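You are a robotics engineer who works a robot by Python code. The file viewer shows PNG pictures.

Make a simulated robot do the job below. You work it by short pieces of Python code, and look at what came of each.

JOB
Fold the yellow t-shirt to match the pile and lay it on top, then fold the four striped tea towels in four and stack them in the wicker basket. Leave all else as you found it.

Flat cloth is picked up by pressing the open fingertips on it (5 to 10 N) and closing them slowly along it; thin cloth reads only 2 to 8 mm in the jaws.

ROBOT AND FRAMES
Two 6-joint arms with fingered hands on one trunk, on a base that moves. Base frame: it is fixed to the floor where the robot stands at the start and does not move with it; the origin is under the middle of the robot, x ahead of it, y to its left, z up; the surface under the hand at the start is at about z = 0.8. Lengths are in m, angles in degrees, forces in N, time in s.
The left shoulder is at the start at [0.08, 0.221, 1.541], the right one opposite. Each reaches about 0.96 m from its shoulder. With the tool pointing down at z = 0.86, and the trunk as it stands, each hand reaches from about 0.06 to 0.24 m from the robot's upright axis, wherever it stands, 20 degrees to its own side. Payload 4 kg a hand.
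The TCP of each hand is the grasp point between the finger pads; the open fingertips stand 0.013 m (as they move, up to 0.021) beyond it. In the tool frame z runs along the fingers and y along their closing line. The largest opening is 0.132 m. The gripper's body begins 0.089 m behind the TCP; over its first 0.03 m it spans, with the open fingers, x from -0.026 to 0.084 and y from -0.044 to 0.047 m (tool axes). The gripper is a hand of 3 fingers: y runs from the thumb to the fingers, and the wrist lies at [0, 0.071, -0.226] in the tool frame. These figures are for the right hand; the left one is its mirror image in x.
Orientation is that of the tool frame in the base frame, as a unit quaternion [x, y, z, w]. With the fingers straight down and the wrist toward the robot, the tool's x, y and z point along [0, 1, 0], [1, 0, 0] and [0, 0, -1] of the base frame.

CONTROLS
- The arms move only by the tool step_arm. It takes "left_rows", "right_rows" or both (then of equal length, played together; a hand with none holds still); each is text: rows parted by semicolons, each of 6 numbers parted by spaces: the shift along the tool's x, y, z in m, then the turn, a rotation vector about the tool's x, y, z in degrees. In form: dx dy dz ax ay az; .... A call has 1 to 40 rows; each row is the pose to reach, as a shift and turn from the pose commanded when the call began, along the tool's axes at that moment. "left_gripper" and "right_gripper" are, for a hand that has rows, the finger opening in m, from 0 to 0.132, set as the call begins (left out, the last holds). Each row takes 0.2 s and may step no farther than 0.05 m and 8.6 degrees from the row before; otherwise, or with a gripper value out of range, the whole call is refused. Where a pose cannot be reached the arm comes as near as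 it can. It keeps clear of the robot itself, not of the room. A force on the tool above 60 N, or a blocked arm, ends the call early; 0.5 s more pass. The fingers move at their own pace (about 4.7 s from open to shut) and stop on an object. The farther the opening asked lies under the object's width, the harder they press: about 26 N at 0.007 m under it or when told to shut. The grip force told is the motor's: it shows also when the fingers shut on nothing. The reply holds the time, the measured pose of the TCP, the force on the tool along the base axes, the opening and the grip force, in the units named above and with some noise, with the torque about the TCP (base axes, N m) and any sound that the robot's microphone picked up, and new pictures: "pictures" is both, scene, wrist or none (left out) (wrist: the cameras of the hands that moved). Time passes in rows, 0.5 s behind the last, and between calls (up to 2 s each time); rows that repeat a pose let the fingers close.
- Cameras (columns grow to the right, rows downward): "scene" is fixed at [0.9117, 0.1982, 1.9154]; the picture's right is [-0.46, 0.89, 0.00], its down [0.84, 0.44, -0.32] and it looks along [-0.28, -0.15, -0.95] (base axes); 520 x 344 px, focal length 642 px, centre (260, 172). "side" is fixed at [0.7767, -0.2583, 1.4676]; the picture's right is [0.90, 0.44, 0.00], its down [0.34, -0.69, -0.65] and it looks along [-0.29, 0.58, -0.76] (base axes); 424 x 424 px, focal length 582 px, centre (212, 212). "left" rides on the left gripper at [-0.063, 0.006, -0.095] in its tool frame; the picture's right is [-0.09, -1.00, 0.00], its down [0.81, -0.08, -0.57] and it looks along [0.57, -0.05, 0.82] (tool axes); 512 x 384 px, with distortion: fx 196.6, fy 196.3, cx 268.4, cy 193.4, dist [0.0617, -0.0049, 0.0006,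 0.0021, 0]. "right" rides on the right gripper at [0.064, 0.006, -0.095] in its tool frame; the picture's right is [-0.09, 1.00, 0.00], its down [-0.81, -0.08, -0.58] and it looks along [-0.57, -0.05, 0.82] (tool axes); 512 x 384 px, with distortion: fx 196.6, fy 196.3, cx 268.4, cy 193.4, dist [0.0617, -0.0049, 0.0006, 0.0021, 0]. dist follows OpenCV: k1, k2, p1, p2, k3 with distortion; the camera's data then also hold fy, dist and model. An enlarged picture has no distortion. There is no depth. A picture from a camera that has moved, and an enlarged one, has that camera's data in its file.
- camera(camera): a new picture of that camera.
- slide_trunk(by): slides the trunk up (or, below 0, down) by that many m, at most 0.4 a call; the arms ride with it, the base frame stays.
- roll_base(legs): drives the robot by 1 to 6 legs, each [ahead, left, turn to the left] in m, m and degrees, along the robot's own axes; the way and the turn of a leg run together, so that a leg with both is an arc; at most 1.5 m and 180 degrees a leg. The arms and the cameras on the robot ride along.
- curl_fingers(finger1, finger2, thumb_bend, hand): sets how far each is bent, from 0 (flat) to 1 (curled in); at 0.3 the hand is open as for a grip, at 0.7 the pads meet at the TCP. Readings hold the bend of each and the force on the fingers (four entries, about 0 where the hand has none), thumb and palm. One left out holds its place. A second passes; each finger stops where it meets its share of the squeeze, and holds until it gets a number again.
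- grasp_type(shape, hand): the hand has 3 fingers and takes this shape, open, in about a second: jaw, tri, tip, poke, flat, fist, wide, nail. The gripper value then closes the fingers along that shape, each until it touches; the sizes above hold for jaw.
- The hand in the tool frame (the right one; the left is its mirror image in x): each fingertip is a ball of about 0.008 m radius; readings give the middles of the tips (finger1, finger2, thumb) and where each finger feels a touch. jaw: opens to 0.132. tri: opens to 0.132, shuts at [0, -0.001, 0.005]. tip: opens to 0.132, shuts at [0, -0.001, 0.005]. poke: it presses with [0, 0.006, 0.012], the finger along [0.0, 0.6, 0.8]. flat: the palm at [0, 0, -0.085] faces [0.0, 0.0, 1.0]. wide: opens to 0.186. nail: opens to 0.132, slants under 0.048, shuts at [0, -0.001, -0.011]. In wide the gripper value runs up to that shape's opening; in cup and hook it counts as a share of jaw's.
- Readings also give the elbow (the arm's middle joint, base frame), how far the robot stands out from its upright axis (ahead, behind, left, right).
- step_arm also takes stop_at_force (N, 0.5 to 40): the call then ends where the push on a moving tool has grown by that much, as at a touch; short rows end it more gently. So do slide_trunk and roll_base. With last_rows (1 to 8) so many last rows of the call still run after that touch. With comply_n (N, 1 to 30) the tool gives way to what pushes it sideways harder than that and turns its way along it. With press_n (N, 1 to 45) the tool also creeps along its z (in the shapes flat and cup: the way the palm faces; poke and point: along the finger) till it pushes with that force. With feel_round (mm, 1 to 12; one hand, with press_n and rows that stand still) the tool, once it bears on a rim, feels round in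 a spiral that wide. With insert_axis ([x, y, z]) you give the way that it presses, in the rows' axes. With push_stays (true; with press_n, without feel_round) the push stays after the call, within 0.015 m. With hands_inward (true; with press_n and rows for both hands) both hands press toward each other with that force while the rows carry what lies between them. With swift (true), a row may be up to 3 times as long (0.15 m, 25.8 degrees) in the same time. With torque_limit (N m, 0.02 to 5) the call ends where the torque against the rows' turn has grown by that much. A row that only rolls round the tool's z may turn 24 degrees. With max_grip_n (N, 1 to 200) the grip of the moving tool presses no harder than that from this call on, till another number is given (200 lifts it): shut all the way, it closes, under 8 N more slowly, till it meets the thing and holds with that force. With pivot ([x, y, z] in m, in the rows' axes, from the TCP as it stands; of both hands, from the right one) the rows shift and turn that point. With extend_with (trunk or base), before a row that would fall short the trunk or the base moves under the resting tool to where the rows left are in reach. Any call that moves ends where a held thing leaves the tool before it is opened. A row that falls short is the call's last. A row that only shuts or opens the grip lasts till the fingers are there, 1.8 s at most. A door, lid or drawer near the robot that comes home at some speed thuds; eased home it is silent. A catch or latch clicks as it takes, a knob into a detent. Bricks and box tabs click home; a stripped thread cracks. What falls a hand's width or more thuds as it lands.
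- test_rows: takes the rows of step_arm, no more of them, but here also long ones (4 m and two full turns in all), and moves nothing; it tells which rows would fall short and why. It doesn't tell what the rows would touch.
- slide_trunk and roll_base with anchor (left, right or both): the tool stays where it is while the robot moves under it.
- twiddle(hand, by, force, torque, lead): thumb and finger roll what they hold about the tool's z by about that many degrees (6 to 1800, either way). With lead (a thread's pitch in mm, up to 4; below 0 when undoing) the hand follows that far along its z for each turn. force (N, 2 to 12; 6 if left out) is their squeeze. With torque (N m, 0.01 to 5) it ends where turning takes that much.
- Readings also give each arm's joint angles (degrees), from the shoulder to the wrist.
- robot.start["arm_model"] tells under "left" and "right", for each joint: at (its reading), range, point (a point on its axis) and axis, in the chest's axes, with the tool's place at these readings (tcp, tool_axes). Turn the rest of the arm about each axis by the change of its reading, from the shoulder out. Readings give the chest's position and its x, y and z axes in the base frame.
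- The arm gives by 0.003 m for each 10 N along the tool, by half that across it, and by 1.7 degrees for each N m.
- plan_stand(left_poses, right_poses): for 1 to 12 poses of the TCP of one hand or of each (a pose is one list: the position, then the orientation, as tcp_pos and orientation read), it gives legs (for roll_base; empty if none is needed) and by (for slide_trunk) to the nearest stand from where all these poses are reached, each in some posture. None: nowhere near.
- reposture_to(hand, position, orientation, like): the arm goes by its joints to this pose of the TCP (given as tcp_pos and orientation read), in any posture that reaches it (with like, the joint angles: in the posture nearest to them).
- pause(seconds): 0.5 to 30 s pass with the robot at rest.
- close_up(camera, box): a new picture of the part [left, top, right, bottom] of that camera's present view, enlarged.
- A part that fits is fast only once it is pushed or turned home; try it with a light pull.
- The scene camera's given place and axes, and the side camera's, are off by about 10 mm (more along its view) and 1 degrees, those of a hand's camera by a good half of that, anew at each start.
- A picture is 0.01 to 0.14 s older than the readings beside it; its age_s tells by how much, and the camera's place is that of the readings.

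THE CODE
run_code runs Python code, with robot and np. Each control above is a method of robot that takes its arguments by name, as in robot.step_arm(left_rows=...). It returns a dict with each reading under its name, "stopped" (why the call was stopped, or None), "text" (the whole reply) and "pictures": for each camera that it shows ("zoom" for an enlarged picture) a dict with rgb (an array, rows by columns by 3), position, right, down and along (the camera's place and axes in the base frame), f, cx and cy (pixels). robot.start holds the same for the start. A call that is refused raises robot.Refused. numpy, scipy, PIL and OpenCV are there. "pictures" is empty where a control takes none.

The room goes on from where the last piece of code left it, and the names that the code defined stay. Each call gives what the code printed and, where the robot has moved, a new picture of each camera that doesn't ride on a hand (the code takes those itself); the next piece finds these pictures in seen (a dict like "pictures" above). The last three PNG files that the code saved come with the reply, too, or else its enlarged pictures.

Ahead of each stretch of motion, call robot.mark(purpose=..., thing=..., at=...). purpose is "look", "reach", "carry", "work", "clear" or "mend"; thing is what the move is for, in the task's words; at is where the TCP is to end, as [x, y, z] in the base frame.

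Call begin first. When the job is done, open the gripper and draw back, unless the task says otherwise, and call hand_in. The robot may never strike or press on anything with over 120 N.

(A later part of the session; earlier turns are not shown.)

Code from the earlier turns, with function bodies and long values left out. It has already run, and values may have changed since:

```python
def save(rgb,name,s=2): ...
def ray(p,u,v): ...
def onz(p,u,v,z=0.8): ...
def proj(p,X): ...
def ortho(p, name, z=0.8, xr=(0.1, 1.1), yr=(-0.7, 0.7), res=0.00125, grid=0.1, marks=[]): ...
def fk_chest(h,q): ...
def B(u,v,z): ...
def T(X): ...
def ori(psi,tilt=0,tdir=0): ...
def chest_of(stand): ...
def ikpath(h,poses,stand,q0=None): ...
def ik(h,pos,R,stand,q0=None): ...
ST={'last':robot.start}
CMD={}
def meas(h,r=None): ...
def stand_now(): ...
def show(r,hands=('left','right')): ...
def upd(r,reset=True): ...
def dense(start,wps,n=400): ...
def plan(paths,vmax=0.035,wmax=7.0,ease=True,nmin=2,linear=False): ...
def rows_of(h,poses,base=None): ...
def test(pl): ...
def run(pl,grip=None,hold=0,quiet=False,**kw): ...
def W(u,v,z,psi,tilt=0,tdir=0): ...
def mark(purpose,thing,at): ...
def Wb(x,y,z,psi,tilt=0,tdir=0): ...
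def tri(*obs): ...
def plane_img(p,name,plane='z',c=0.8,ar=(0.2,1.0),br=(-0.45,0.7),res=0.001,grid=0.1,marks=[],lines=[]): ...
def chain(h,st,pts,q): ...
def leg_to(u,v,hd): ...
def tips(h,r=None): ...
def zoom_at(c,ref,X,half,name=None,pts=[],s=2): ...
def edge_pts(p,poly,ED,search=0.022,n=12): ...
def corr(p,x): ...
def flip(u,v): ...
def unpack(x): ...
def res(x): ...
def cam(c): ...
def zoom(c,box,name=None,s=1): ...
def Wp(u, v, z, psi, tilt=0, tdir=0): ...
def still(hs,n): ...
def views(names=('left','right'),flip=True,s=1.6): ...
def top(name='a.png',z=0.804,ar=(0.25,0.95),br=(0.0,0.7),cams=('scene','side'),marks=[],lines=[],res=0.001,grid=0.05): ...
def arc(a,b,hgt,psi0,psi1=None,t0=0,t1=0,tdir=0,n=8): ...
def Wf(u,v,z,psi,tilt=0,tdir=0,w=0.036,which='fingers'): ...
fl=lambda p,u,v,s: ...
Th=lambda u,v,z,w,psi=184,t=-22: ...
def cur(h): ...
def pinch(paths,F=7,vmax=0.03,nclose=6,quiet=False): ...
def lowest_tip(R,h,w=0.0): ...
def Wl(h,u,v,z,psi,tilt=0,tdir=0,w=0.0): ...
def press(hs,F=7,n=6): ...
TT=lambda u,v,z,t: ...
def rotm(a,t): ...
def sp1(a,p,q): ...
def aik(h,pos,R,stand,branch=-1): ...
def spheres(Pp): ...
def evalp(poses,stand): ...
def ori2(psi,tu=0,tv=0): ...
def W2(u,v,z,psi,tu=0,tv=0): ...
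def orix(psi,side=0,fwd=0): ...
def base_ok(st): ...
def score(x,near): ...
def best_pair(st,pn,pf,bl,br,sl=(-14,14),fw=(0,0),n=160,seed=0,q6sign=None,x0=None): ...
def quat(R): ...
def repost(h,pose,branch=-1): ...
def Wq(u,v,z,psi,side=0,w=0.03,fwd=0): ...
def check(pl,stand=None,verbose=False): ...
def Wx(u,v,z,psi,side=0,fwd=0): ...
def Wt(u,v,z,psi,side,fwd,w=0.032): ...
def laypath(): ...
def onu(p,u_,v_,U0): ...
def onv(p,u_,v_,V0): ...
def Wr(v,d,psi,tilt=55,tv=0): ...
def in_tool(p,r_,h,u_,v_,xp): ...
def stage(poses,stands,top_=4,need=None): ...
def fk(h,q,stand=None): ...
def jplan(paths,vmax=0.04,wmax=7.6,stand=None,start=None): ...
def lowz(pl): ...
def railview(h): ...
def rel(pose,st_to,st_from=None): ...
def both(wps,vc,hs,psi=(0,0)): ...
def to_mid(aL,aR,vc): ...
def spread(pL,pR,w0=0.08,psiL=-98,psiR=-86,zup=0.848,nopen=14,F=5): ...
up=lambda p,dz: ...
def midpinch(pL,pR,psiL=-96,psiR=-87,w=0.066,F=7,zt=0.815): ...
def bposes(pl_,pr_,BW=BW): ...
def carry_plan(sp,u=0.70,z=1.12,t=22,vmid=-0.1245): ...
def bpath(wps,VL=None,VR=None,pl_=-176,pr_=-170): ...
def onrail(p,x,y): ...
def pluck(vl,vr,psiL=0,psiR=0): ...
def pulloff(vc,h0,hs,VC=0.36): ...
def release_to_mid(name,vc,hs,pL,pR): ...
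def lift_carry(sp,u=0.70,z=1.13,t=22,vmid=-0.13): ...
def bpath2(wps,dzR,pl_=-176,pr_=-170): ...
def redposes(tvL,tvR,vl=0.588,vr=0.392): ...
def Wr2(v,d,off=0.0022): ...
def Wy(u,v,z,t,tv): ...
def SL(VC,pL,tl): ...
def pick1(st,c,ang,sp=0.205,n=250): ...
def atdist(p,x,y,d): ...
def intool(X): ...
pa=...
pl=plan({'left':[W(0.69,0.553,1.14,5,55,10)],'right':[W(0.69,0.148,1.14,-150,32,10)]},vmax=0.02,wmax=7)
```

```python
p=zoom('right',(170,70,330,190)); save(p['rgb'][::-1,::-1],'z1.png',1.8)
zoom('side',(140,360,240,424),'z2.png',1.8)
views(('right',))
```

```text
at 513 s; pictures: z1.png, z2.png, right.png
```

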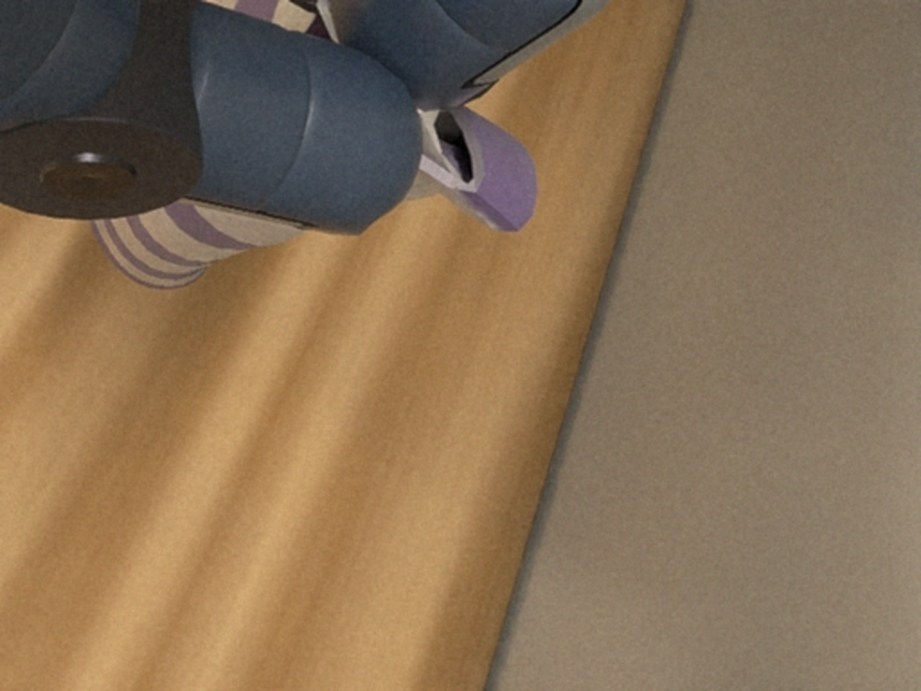

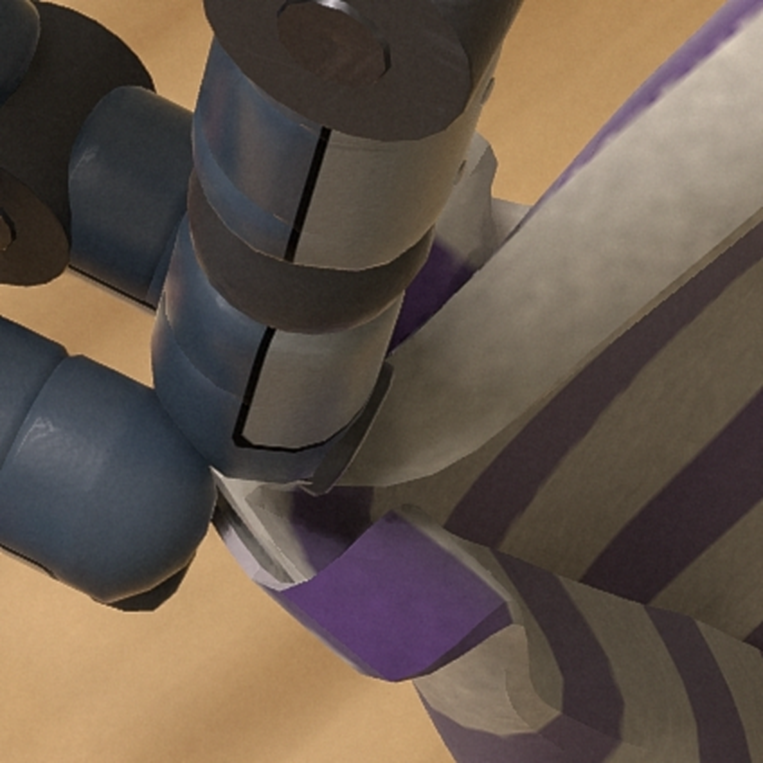

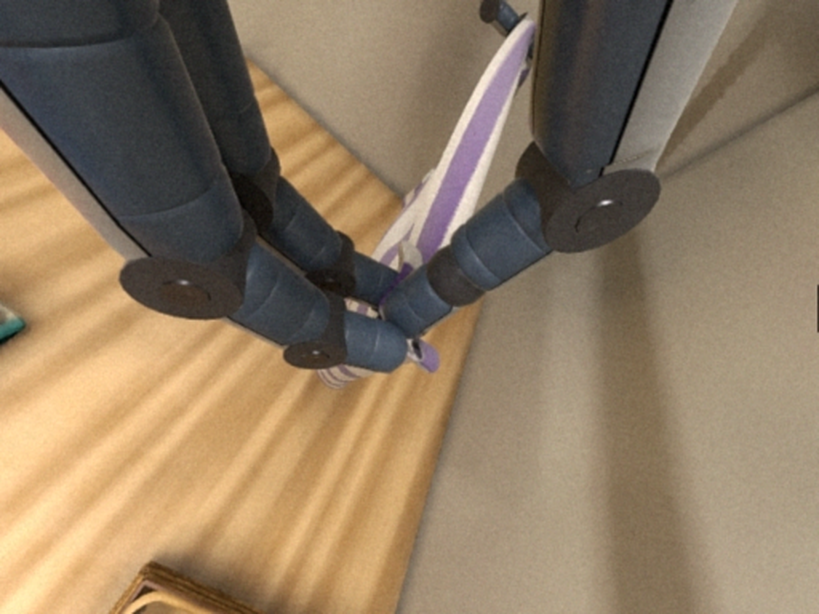

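```python
res=[]
for st in [(su,sv,hd,zc) for su in (0.17,0.2,0.225) for sv in (0.14,0.18) for hd in (15,22,30) for zc in (1.5,1.535,1.57)]:
    if base_ok(st)<0.005: continue
    P_=[(W(0.69,0.555,1.14,5,55,10),W(0.69,0.163,1.14,-115,32,10)),(W(0.79,0.555,1.07,5,55,10),W(0.79,0.163,1.07,-115,32,10)),(W(0.535,0.555,0.83,5,36,10),W(0.535,0.163,0.83,-105,12,10))]
    P_+=[(Wq(0.555,0.36,0.815,88,-8,0.05),Wq(0.755,0.36,0.815,98,-10,0.05)),(Wq(0.555,0.36,0.86,88,-8,0.05),Wq(0.755,0.36,0.86,98,-10,0.05))]
    e=[evalp({'left':a,'right':b},st) for a,b in P_]
    res.append((round(min(x[0] for x in e)),st,[round(x[0]) for x in e],round(min(x[1] for x in e),3)))
res.sort(key=lambda o:-o[0])
for o in res[:8]: print(o)
```

```text
(2, (0.225, 0.18, 22, 1.535), [2, 20, 31, 8, 19], np.float64(0.02))
(1, (0.2, 0.18, 30, 1.535), [1, 23, 29, 20, 18], np.float64(0.02))
(0, (0.17, 0.14, 30, 1.5), [2, 22, 28, 0, 18], np.float64(0.02))
(0, (0.17, 0.18, 30, 1.5), [0, 21, 27, 24, 16], np.float64(0.02))
(0, (0.17, 0.18, 30, 1.535), [5, 26, 33, 0, 22], np.float64(0.02))
(0, (0.2, 0.18, 22, 1.5), [0, 16, 28, 19, 16], np.float64(0.02))
(0, (0.225, 0.14, 22, 1.5), [0, 15, 26, 7, 15], np.float64(0.02))
(-1, (0.17, 0.18, 22, 1.5), [1, 18, 27, -1, 20], np.float64(0.02))
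at 513 s; pictures: none, as the robot has not moved
```

```python
M=(0.2,0.18,30,1.525)
gL,gR=W(0.745,0.555,1.13,5,55,10),W(0.745,0.162,1.13,-118,32,10)
for f in (0,0.5,1):
    st=tuple(np.array(stand_now())*(1-f)+np.array(M[:3]+(1.57,))*f)
    e=evalp({'left':gL,'right':gR},st); print(np.round(e[:3],3),np.round(e[3]['left']),np.round(e[3]['right']))
pl=plan({'left':[gL],'right':[gR]},vmax=0.02); check(pl)
mark('carry','purple tea towel',B(0.535,0.555,0.83))
r=run(pl)
r=upd(robot.roll_base(legs=[leg_to(*M[:3])],anchor='both')); show(r)
```

```text
[32.67   0.243  0.07 ] [  4.  44.   0.  51.  -2. -79.  -7.] [ -5.  28.   0.  75.  36. -48. 113.]
[23.523  0.243  0.07 ] [ -6.  27.   0.  79.  -2. -91.  -7.] [  5.   3.   0. 110.  32. -57. 120.]
[13.511  0.243  0.07 ] [-16.  14.   0.  99.  -2. -98.  -8.] [ 17. -22.   0. 133.  34. -56. 117.]
rows 7 joint margin 14, arm gap 0.243, wall gap 0.070, largest joint step 10
t=514.6 stopped=None stand=[-0.049  0.139 10.     1.57 ]
 left uvz=[0.745 0.556 1.13 ] psi=1 zax=[ 0.8   0.14 -0.58] F=[-1.   1.4  0.4] w=0.0000 g=25.5 q=[  4  43   0  53  -2 -81  -7] ff=[0.0, 0.0, 0.1, 0.0, 0.1, 0.0]
 right uvz=[0.746 0.16  1.129] psi=-114 zax=[ 0.52  0.09 -0.85] F=[ 0.4  0.5 -2.2] w=0.0000 g=26.4 q=[ -5  28   0  76  36 -49 113] ff=[0.0, 0.1, 0.1, 0.0, 0.0, 0.0]
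t=520.7 stopped=None stand=[ 0.198  0.181 29.9    1.57 ]
 left uvz=[0.742 0.554 1.131] psi=2 zax=[ 0.8   0.15 -0.58] F=[-0.7  0.7 -0.3] w=0.0000 g=26.4 q=[-16  14   0  99  -2 -98  -8] ff=[0.0, 0.1, 0.0, 0.1, 0.0, 0.0]
 right uvz=[0.743 0.159 1.128] psi=-114 zax=[ 0.51  0.09 -0.85] F=[ 0.9  0.7 -2.2] w=0.0000 g=25.9 q=[ 18 -22   0 134  35 -57 116] ff=[0.0, 0.0, 0.1, 0.1, 0.0, 0.1]
at 521 s; pictures: scene, side
```

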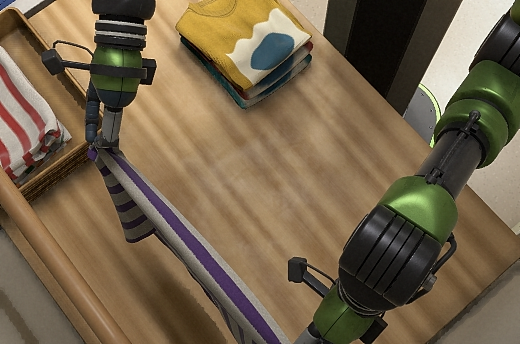

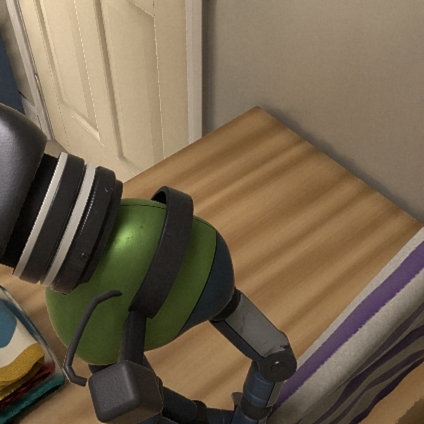

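```python
r=upd(robot.slide_trunk(by=M[3]-stand_now()[3]))
wl=[(0.785,1.085,55,-118,32),(0.775,1.035,53,-116,30),(0.67,0.93,46,-110,22),(0.572,0.846,39,-102,10),(0.545,0.83,36,-98,6)]
pa={'left':[W(u,0.556,z,5,t,10) for u,z,t,_,_ in wl],'right':[W(u,0.162,z,ps,t,10) for u,z,_,ps,t in wl]}
pl=plan(pa,vmax=0.028); check(pl); print(lowz(pl))
r=run(pl)
top('a.png',z=0.806,ar=(0.44,0.88),br=(0.06,0.66),res=0.001)
```

```text
rows 17 joint margin 15, arm gap 0.238, wall gap 0.057, largest joint step 5
{'left': (np.float64(0.83), np.float64(0.784)), 'right': (np.float64(0.83), np.float64(0.784))}
t=525.0 stopped=None stand=[ 0.198  0.181 29.9    1.525]
 left uvz=[0.692 0.556 0.947] psi=3 zax=[ 0.73  0.13 -0.68] F=[-0.2 -0.4 -0.6] w=0.0000 g=26.1 q=[-14   8   0  87  -2 -87 -10] ff=[0.0, 0.0, 0.0, 0.0, 0.0, 0.0]
 right uvz=[0.712 0.162 0.964] psi=-110 zax=[ 0.42  0.07 -0.91] F=[ 0.7  0.5 -1.5] w=0.0000 g=26.1 q=[ 16 -24   0 118  41 -51 104] ff=[0.0, 0.1, 0.1, 0.0, 0.0, 0.1]
  >> right hand out of reach, approached as far as the arm can: row 9 (row 9: the arm would meet the robot's body; short by 0.026 m and 2.0 degrees)
at 525 s; pictures: scene, side, a.png
```

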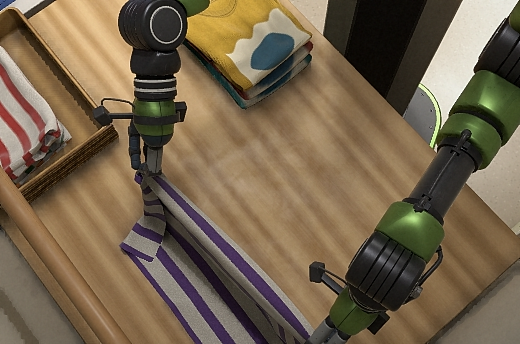

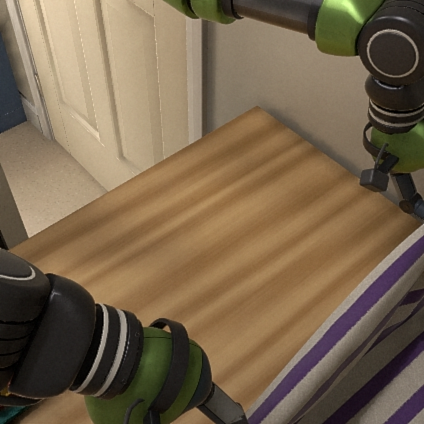

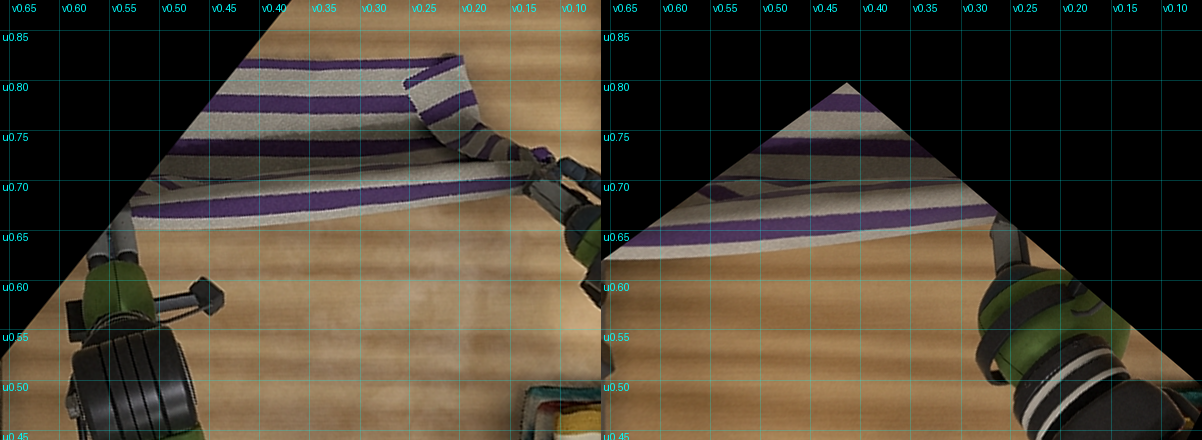

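```python
CMD.clear()
def tst(pl):
    r=robot.test_rows(**{h+'_rows':rows_of(h,p[:40]) for h,p in pl.items()}); return [l for l in r['text'].split('\n') if 'fingertips' not in l]
for nm,ends in (('vertical',[(0.66,0.925,-100,5,10),(0.575,0.85,-95,0,10),(0.55,0.83,-95,0,10)]),
                ('psi-70',[(0.66,0.925,-90,8,10),(0.575,0.85,-70,0,10),(0.55,0.83,-70,0,10)]),
                ('lean left',[(0.66,0.925,-100,20,70),(0.575,0.85,-95,20,90),(0.55,0.83,-95,20,90)]),
                ('lean back',[(0.66,0.925,-100,0,180),(0.575,0.85,-95,15,180),(0.55,0.83,-95,18,180)])):
    pl=plan({'right':[W(u,0.162,z,ps,t,td) for u,z,ps,t,td in ends]},vmax=0.028)
    q=[np.round(aik('right',*p,stand_now())[0]).astype(int).tolist() for p in pl['right'][::4]]
    print(nm,tst(pl),q)
```

```text
vertical ['every row is in reach'] [[17, -24, 0, 118, 40, -54, 104], [16, -20, 0, 113, 38, -75, 107], [12, -26, 0, 106, 40, -67, 101]]
psi-70 ["right hand would fall short: row 2, 3, 4, 5, 6, 7, 8, 9, 10, 11, 12 (row 2: the arm would meet the robot's body; short by 0.011 m and 6.0 degrees; another posture of the arm reaches the last pose; with extend_with the robot looks for a place from which the rows are in reach)"] [[17, -24, 0, 118, 41, -54, 103], [18, -19, 0, 114, 39, -78, 98], [15, -21, 0, 105, 40, -85, 85]]
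lean left ["right hand would fall short: row 1, 2, 3, 4, 5, 6, 7, 8, 9, 10, 11 (row 1: the arm would meet the robot's body; short by 0.005 m and 2.0 degrees; the last pose is in reach with the trunk moved by 0.05 m; with extend_with the robot looks for a place from which the rows are in reach)"] [[19, -24, 0, 118, 43, -54, 102], [31, -21, 0, 108, 60, -80, 89], [33, -26, 0, 99, 61, -81, 78]]
lean back ['every row is in reach'] [[17, -24, 0, 118, 40, -54, 105], [17, -17, 0, 112, 37, -78, 111], [16, -17, 0, 102, 41, -83, 109]]
at 525 s; pictures: scene, side
```

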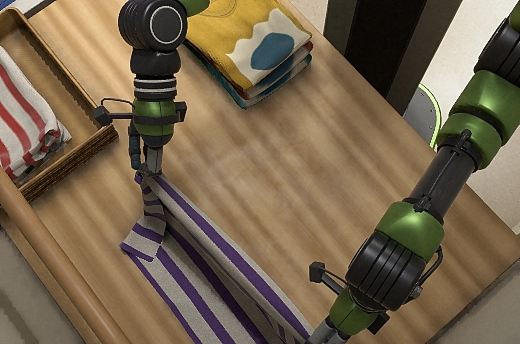

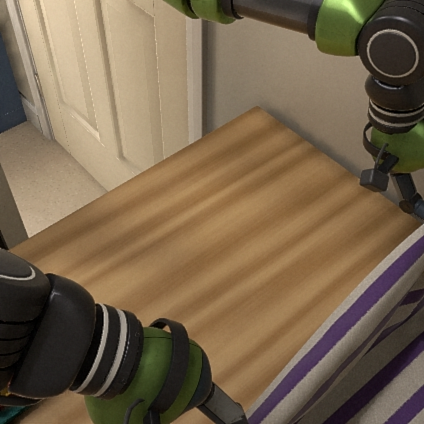

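```python
pa={'left':[W(u,0.556,z,5,t,10) for u,z,t in ((0.652,0.918,45),(0.572,0.848,39),(0.543,0.83,36))],
    'right':[W(u,0.162,z,ps,t,10) for u,z,ps,t in ((0.66,0.925,-110,8),(0.575,0.85,-107,0),(0.545,0.828,-105,0))]}
pl=plan(pa,vmax=0.026); check(pl); m=tst(pl); print(m)
assert m==['every row is in reach']
r=run(pl)
top('a.png',z=0.806,ar=(0.44,0.88),br=(0.06,0.66),res=0.001)
views()
```

```text
rows 11 joint margin 28, arm gap 0.242, wall gap 0.057, largest joint step 5
['every row is in reach']
t=528.7 stopped=None stand=[ 0.198  0.181 29.9    1.525]
 left uvz=[0.544 0.557 0.83 ] psi=4 zax=[ 0.58  0.1  -0.81] F=[-0.1 -0.1 -0.6] w=0.0000 g=25.5 q=[ -8  -4   0  85  -4 -84 -15] ff=[0.0, 0.1, 0.0, 0.1, 0.0, 0.0]
 right uvz=[0.544 0.163 0.828] psi=-105 zax=[-0. -0. -1.] F=[ 0.8  0.6 -0.6] w=0.0000 g=25.5 q=[  6 -30   0 105  38 -54 111] ff=[0.0, 0.0, 0.1, 0.0, 0.1, 0.0]
at 529 s; pictures: scene, side, a.png, left.png, right.png
```

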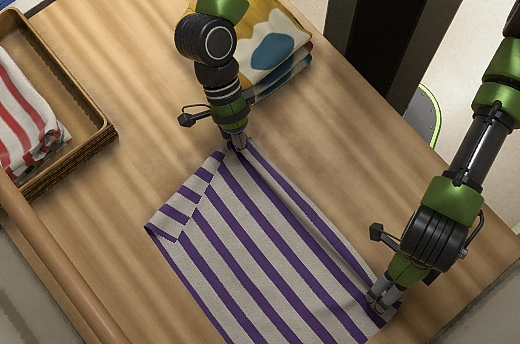

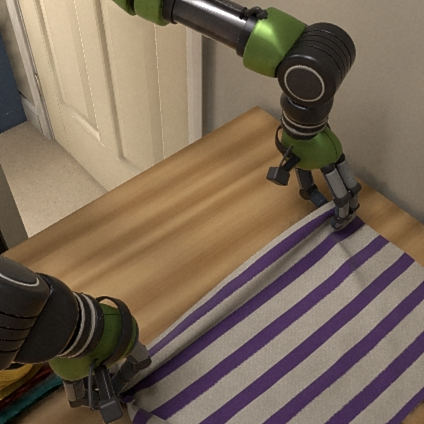

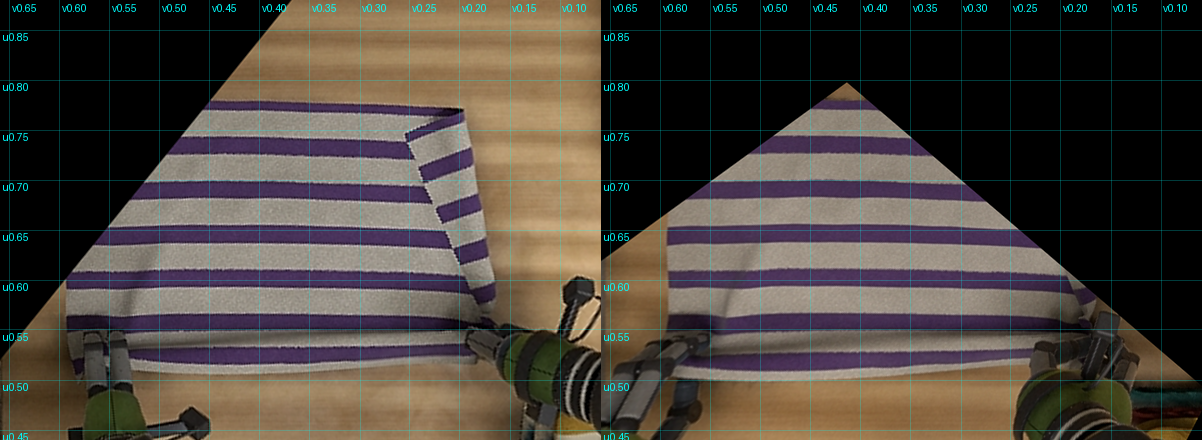

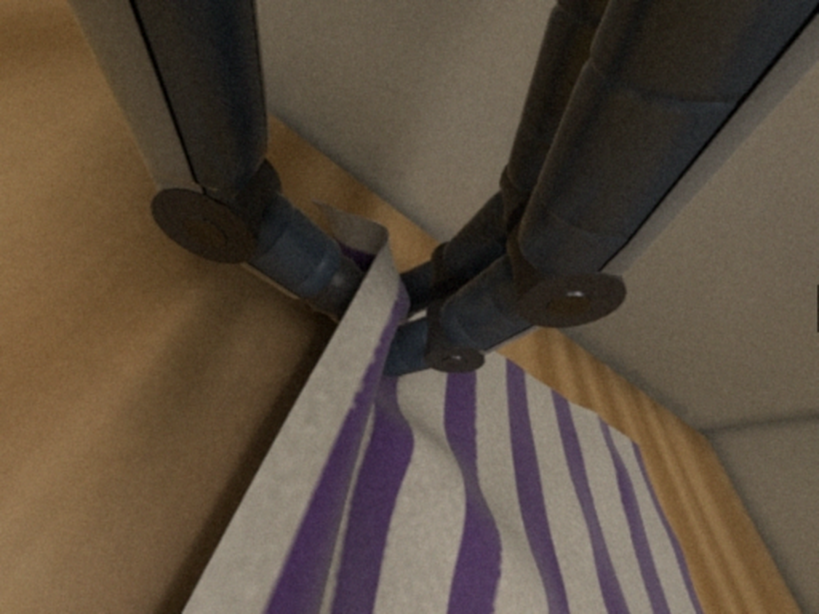

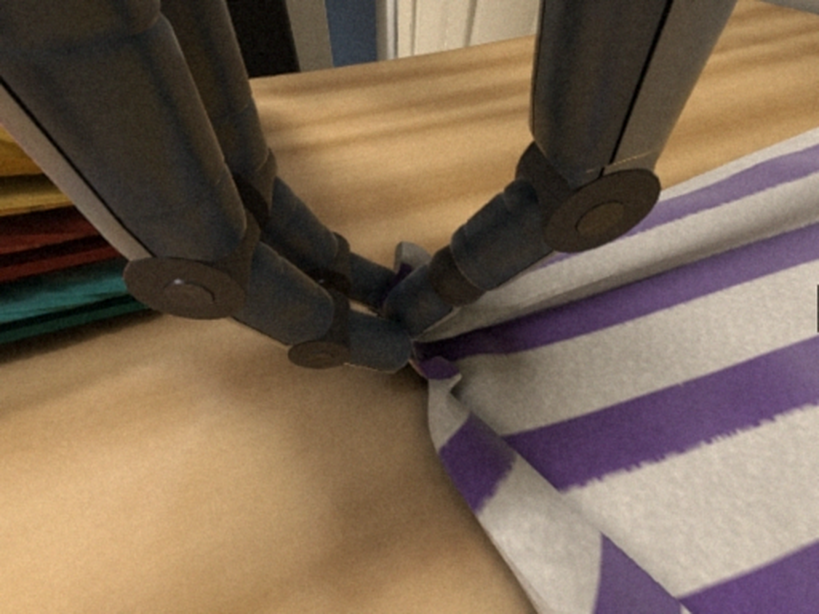

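```python
mark('clear','purple tea towel',B(0.51,0.55,0.885))
pl=plan({'left':[W(0.53,0.555,0.833,5,33,10)],'right':[W(0.544,0.16,0.83,-105,0,0)]},nmin=5,ease=False)
r=run(pl,grip={'left':0.05,'right':0.05},quiet=True)
pl=plan({'left':[W(0.497,0.55,0.845,8,30,10),W(0.50,0.535,0.89,20,24,10)],'right':[W(0.55,0.16,0.86,-105,0,0),W(0.585,0.175,0.89,-102,2,0)]},vmax=0.026); check(pl); m=tst(pl); print(m)
assert m==['every row is in reach']
r=run(pl)
top('a.png',z=0.806,ar=(0.44,0.88),br=(0.06,0.66),res=0.001)
views()
```

```text
rows 6 joint margin 6, arm gap 0.235, wall gap 0.051, largest joint step 6
['every row is in reach']
t=532.0 stopped=None stand=[ 0.198  0.181 29.9    1.525]
 left uvz=[0.5   0.535 0.89 ] psi=21 zax=[ 0.4   0.08 -0.91] F=[-0.1  0.7 -0.3] w=0.0496 g=0.1 q=[  -8   -6    0   99    3 -109   -3] ff=[0.0, 0.0, 0.0, 0.1, 0.0, 0.0]
 right uvz=[0.585 0.175 0.89 ] psi=-102 zax=[ 0.04 -0.   -1.  ] F=[ 0.5 -0.1 -1.5] w=0.0496 g=0.0 q=[  7 -27   0 114  35 -64 115] ff=[0.0, 0.0, 0.1, 0.0, 0.0, 0.1]
at 532 s; pictures: scene, side, a.png, left.png, right.png
```

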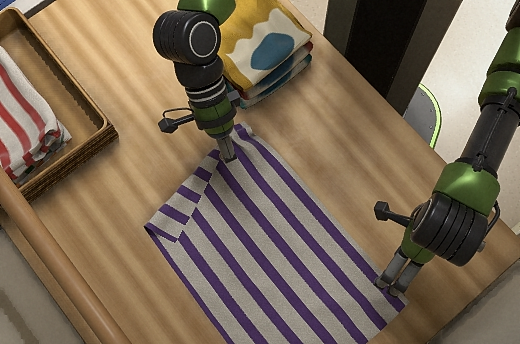

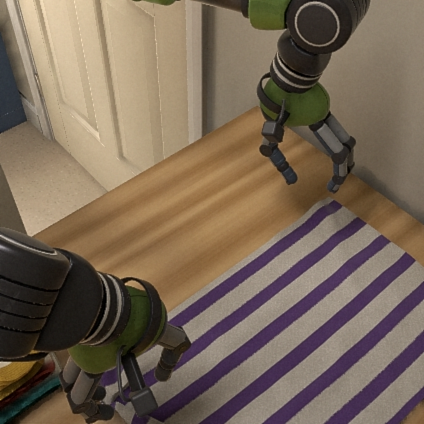

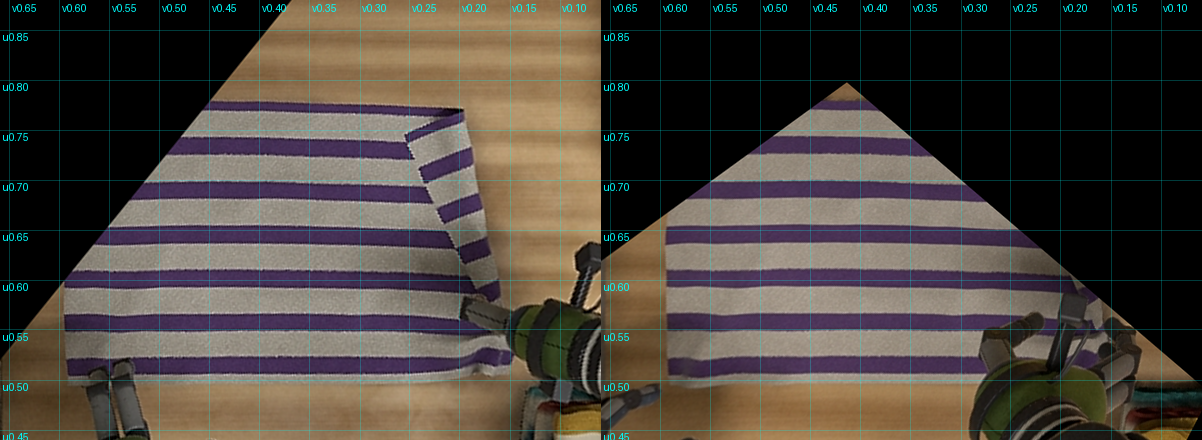

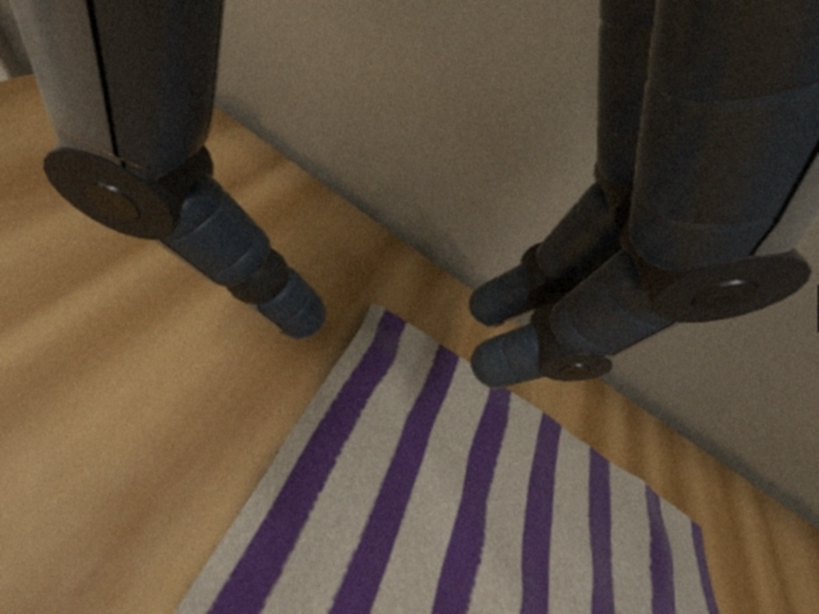

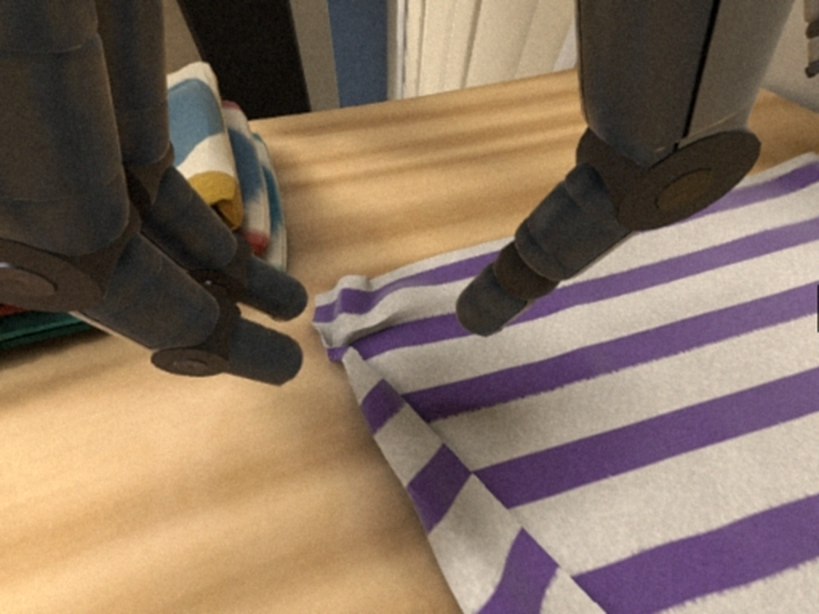

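```python
def Wth(u,v,z,psi=-95,tilt=24,w=0.05): 
    R=ori(psi,tilt,psi); return (B(u,v,z)-R@np.array([0,-w/2-0.009,0.0035]),R)
pts=[Wth(0.69,0.275,0.855,-98,16),Wth(0.715,0.285,0.826),Wth(0.717,0.262,0.8162),Wth(0.722,0.20,0.8172),Wth(0.725,0.155,0.82),Wth(0.725,0.135,0.835),Wth(0.72,0.15,0.875,-90,16)]
pl=plan({'right':pts},vmax=0.018); check(pl); m=tst(pl); print(m)
print([np.round(T(p+R@np.array([0,-0.034,0.0035])),3).tolist() for p,R in pl['right']])
print(ST['last']['right_fingertips'])
```

```text
rows 22 joint margin 6, arm gap 0.207, wall gap 0.053, largest joint step 7
['every row is in reach']
[[0.598, 0.213, 0.887], [0.609, 0.222, 0.885], [0.624, 0.234, 0.882], [0.638, 0.244, 0.878], [0.652, 0.254, 0.873], [0.665, 0.262, 0.867], [0.678, 0.269, 0.861], [0.691, 0.276, 0.854], [0.707, 0.282, 0.841], [0.715, 0.285, 0.827], [0.716, 0.272, 0.818], [0.718, 0.253, 0.816], [0.719, 0.235, 0.816], [0.721, 0.218, 0.817], [0.722, 0.2, 0.817], [0.723, 0.182, 0.818], [0.725, 0.164, 0.819], [0.725, 0.147, 0.823], [0.725, 0.135, 0.836], [0.723, 0.138, 0.852], [0.721, 0.144, 0.867], [0.72, 0.15, 0.875]]
[[0.0126, 0.0334, 0.0053], [-0.0118, 0.0333, 0.0046], [0.0006, -0.0334, 0.0044]]
at 532 s; pictures: scene, side
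```

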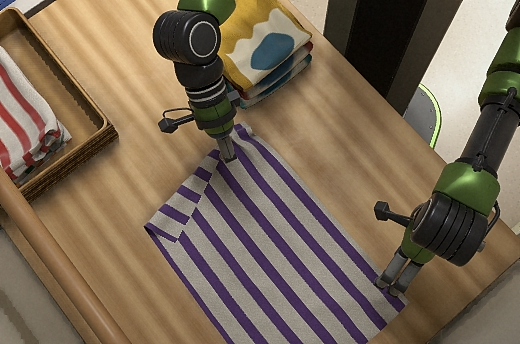

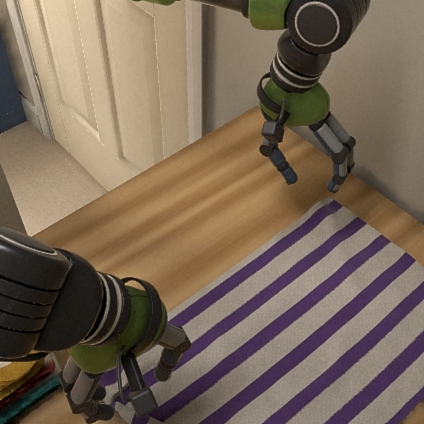

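```python
mark('mend','purple tea towel',pts[-2][0])
r=run(pl)
top('a.png',z=0.806,ar=(0.44,0.88),br=(0.06,0.66),res=0.001)
views(('right',))
```

```text
t=537.0 stopped=None stand=[ 0.198  0.181 29.9    1.525]
 right uvz=[0.72  0.119 0.888] psi=-90 zax=[-0.   -0.28 -0.96] F=[ 0.6  0.2 -0.4] w=0.0496 g=0.0 q=[ 16  -4   0  97  23 -87 104] ff=[0.0, 0.0, 0.0, 0.0, 0.1, 0.0]
at 537 s; pictures: scene, side, a.png, right.png
```

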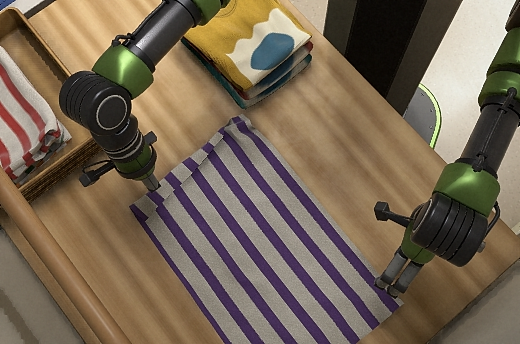

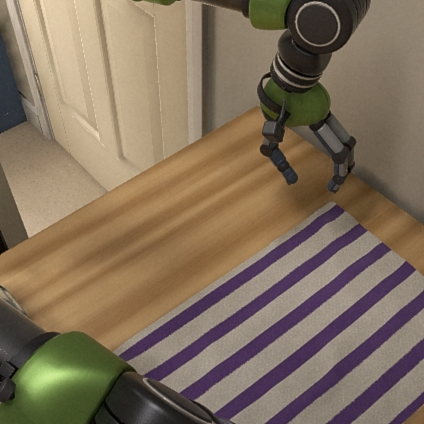

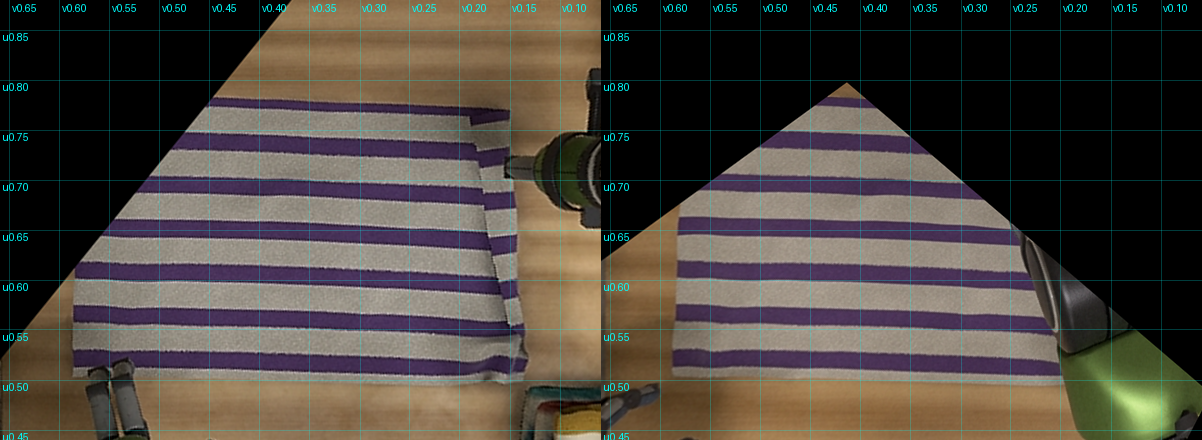

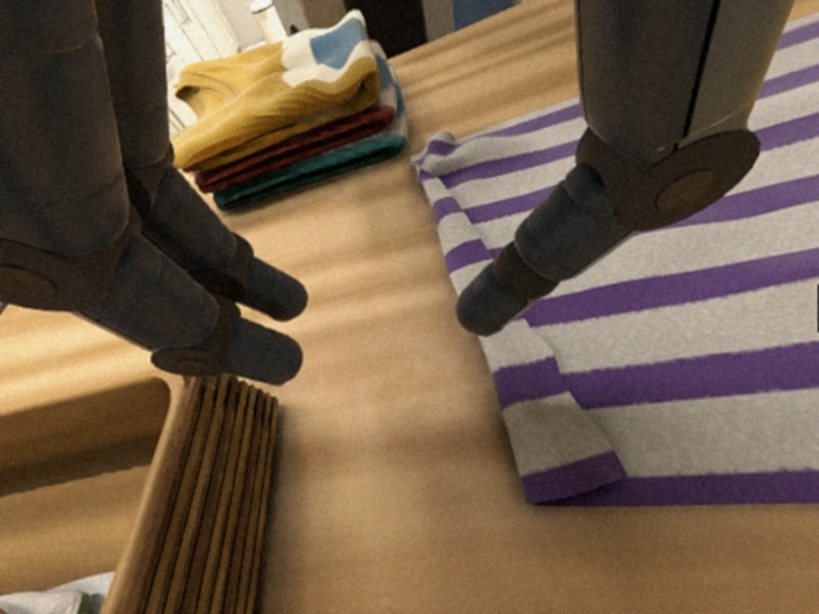

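```python
for psi,sl in ((-8,0),(-8,8),(-20,0),(-20,8),(-30,6)):
    pts=[W(0.716,0.19,0.88,-52,6,-60),Wq(0.712,0.235,0.835,psi,sl,0.05),Wq(0.712,0.205,0.8162,psi,sl,0.05),Wq(0.712,0.10,0.8158,psi,sl,0.05),Wq(0.712,0.088,0.835,psi,sl,0.05),Wq(0.715,0.13,0.88,psi+15,sl,0.05)]
    pl=plan({'right':pts},vmax=0.02)
    print(psi,sl,min(round(aik('right',*p,stand_now())[1]) for p in pl['right']),len(pl['right']),tst(pl))
```

```text
-8 0 -12 26 ['right hand would fall short: row 22, 23, 24, 25, 26 (row 22: joint 5 at its end (1 is at the shoulder); short by 0.021 m and 1.0 degrees; no clear posture reaches the last pose from here; it does with the base 0.0 m ahead and -0.3 to the left; it does with the tool turned by [-4.0, -14.0, 0.0] degrees about the base axes; with extend_with the robot looks for a place from which the rows are in reach)']
-8 8 -11 26 ['right hand would fall short: row 22, 23, 24, 25, 26 (row 22: joint 5 at its end (1 is at the shoulder); short by 0.012 m and 0.0 degrees; no clear posture reaches the last pose from here; it does with the base 0.0 m ahead and -0.3 to the left; it does with the tool turned by [-4.0, -14.0, -2.0] degrees about the base axes; with extend_with the robot looks for a place from which the rows are in reach)']
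-20 0 -10 24 ['right hand would fall short: row 20, 21, 22, 23, 24 (row 20: joint 5 at its end (1 is at the shoulder); short by 0.008 m and 0.0 degrees; no clear posture reaches the last pose from here; it does with the base 0.0 m ahead and -0.2 to the left; it does with the tool turned by [4.0, -14.0, 0.0] degrees about the base axes; with extend_with the robot looks for a place from which the rows are in reach)']
-20 8 -9 24 ['right hand would fall short: row 21, 22, 23, 24 (row 21: joint 5 at its end (1 is at the shoulder); short by 0.012 m and 4.0 degrees; the last pose is in reach with the trunk moved by 0.05 m; with extend_with the robot looks for a place from which the rows are in reach)']
-30 6 -6 23 ['right hand would fall short: row 21, 22, 23 (row 21: joint 5 at its end (1 is at the shoulder); short by 0.02 m and 5.0 degrees; the last pose is in reach with the trunk moved by 0.05 m; with extend_with the robot looks for a place from which the rows are in reach)']
at 537 s; pictures: scene, side
```

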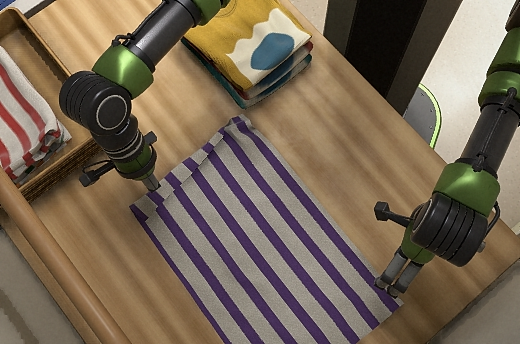

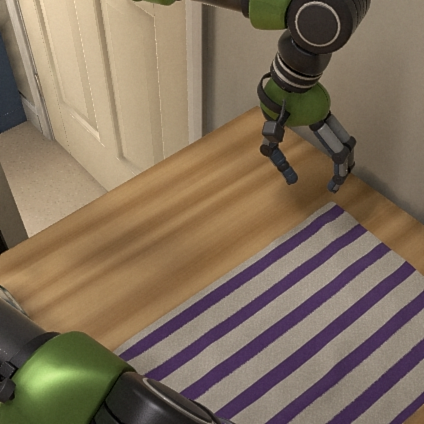

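```python
def Wth2(u,v,z,psi,tilt,w=0.05):
    R=ori(psi,tilt,psi); return (B(u,v,z)-R@np.array([0,-w/2-0.0085,0.0044]),R)
pts=[W(0.716,0.19,0.88,-55,10,-50),Wth2(0.685,0.238,0.835,-14,6),Wth2(0.685,0.208,0.8158,-12,3),Wth2(0.685,0.105,0.8155,-12,3),Wth2(0.685,0.093,0.83,-10,12),W(0.72,0.13,0.88,0,26,0)]
pl=plan({'right':pts},vmax=0.02); m=tst(pl); print(m,[round(aik('right',*p,stand_now())[1]) for p in pl['right']])
assert m==['every row is in reach']
mark('mend','purple tea towel',pts[-2][0])
r=run(pl)
top('a.png',z=0.806,ar=(0.44,0.88),br=(0.04,0.66),res=0.001)
views(('right',))
```

```text
['every row is in reach'] [28, 26, 25, 23, 21, 19, 16, 14, 12, 10, 9, 8, 7, 7, 6, 5, 4, 3, 2, 3, 4, 6, 8, 10, 11]
t=542.5 stopped=None stand=[ 0.198  0.181 29.9    1.525]
 right uvz=[0.72  0.129 0.88 ] psi=0 zax=[ 0.44 -0.   -0.9 ] F=[ 1.1 -0.4 -2.1] w=0.0496 g=0.1 q=[  12   -8    0   99    4 -104   19] ff=[0.0, 0.1, 0.0, 0.0, 0.0, 0.0]
at 543 s; pictures: scene, side, a.png, right.png
```

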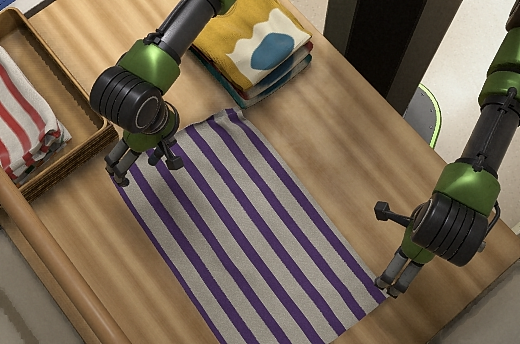

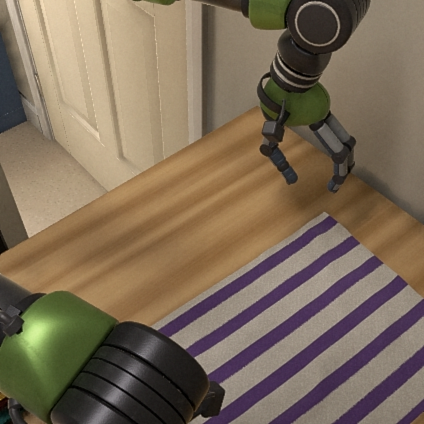

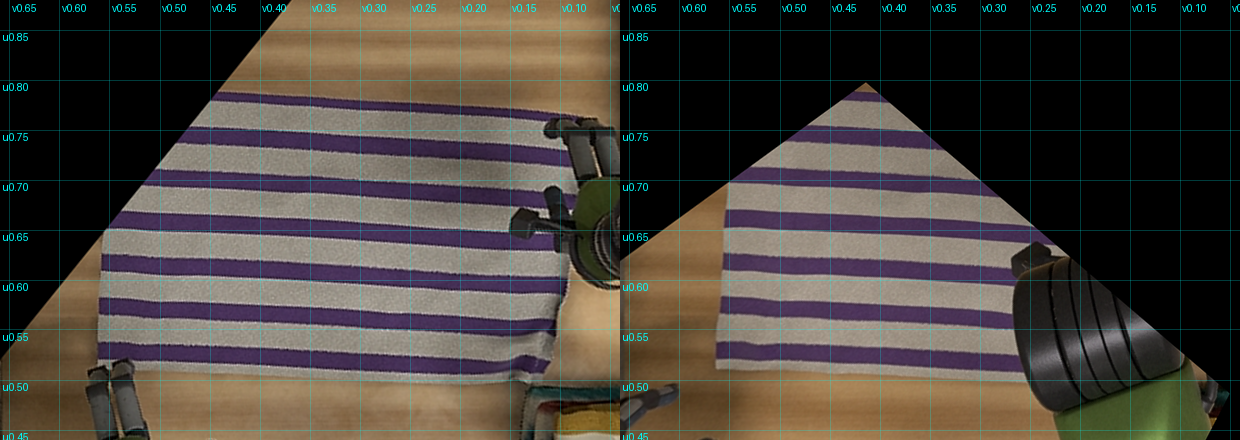

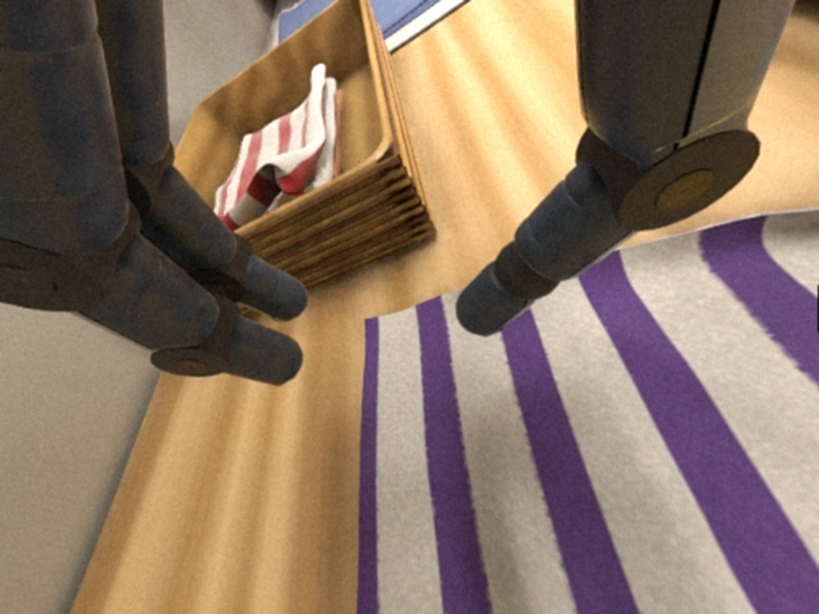

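```python
Rp=ST['right_pic']; Lp=cam('left'); save(Lp['rgb'][::-1,::-1],'left.png',1.6)
print('A',np.round(T(onz(*fl(Rp,365,319,1.6),0.806)),3),'hem',np.round(T(onz(*fl(Rp,618,251,1.6),0.806)),3))
W1=0.05
for (pl_,sl),(pr_,sr) in (((87,-6),(92,-6)),((87,-8),(95,-8)),((92,-6),(88,-6)),((95,-8),(90,-4))):
    e=[evalp({'left':Wq(0.533,0.322,z,pl_,sl,W1),'right':Wq(0.744,0.31,z,pr_,sr,W1)},stand_now()) for z in (0.812,0.85)]
    print(pl_,sl,pr_,sr,[np.round(x[:3],3) for x in e],np.round(e[1][3]['left']),np.round(e[0][3]['right']))
hL,hR=Wq(0.533,0.322,0.845,90,-7,W1),Wq(0.744,0.31,0.845,92,-7,W1)
pl=plan({'left':[W(0.515,0.43,0.885,55,16,10),hL],'right':[W(0.735,0.22,0.885,45,20,20),hR]},wmax=7.4); check(pl); print(tst(pl))
```

```text
A [0.766 0.075 0.806] hem [0.628 0.087 0.806]
87 -6 92 -6 [array([19.942,  0.03 ,  0.178]), array([12.812,  0.03 ,  0.178])] [-34.  -3.   0.  88.  38. -81.  84.] [-15.  21.   0.  50. -30. -95. -41.]
87 -8 95 -8 [array([21.465,  0.033,  0.185]), array([14.706,  0.033,  0.185])] [-35.  -4.   0.  89.  38. -79.  83.] [-16.  19.   0.  53. -32. -94. -42.]
92 -6 88 -6 [array([18.647,  0.03 ,  0.173]), array([11.28 ,  0.03 ,  0.173])] [-35.  -4.   0.  89.  38. -77.  89.] [-15.  22.   0.  49. -29. -96. -38.]
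95 -8 90 -4 [array([19.024,  0.038,  0.168]), array([11.509,  0.038,  0.168])] [-36.  -5.   0.  90.  37. -74.  90.] [-15.  23.   0.  47. -29. -96. -40.]
rows 15 joint margin 4, arm gap 0.032, wall gap 0.057, largest joint step 8
['every row is in reach']
at 543 s; pictures: scene, side, left.png
```

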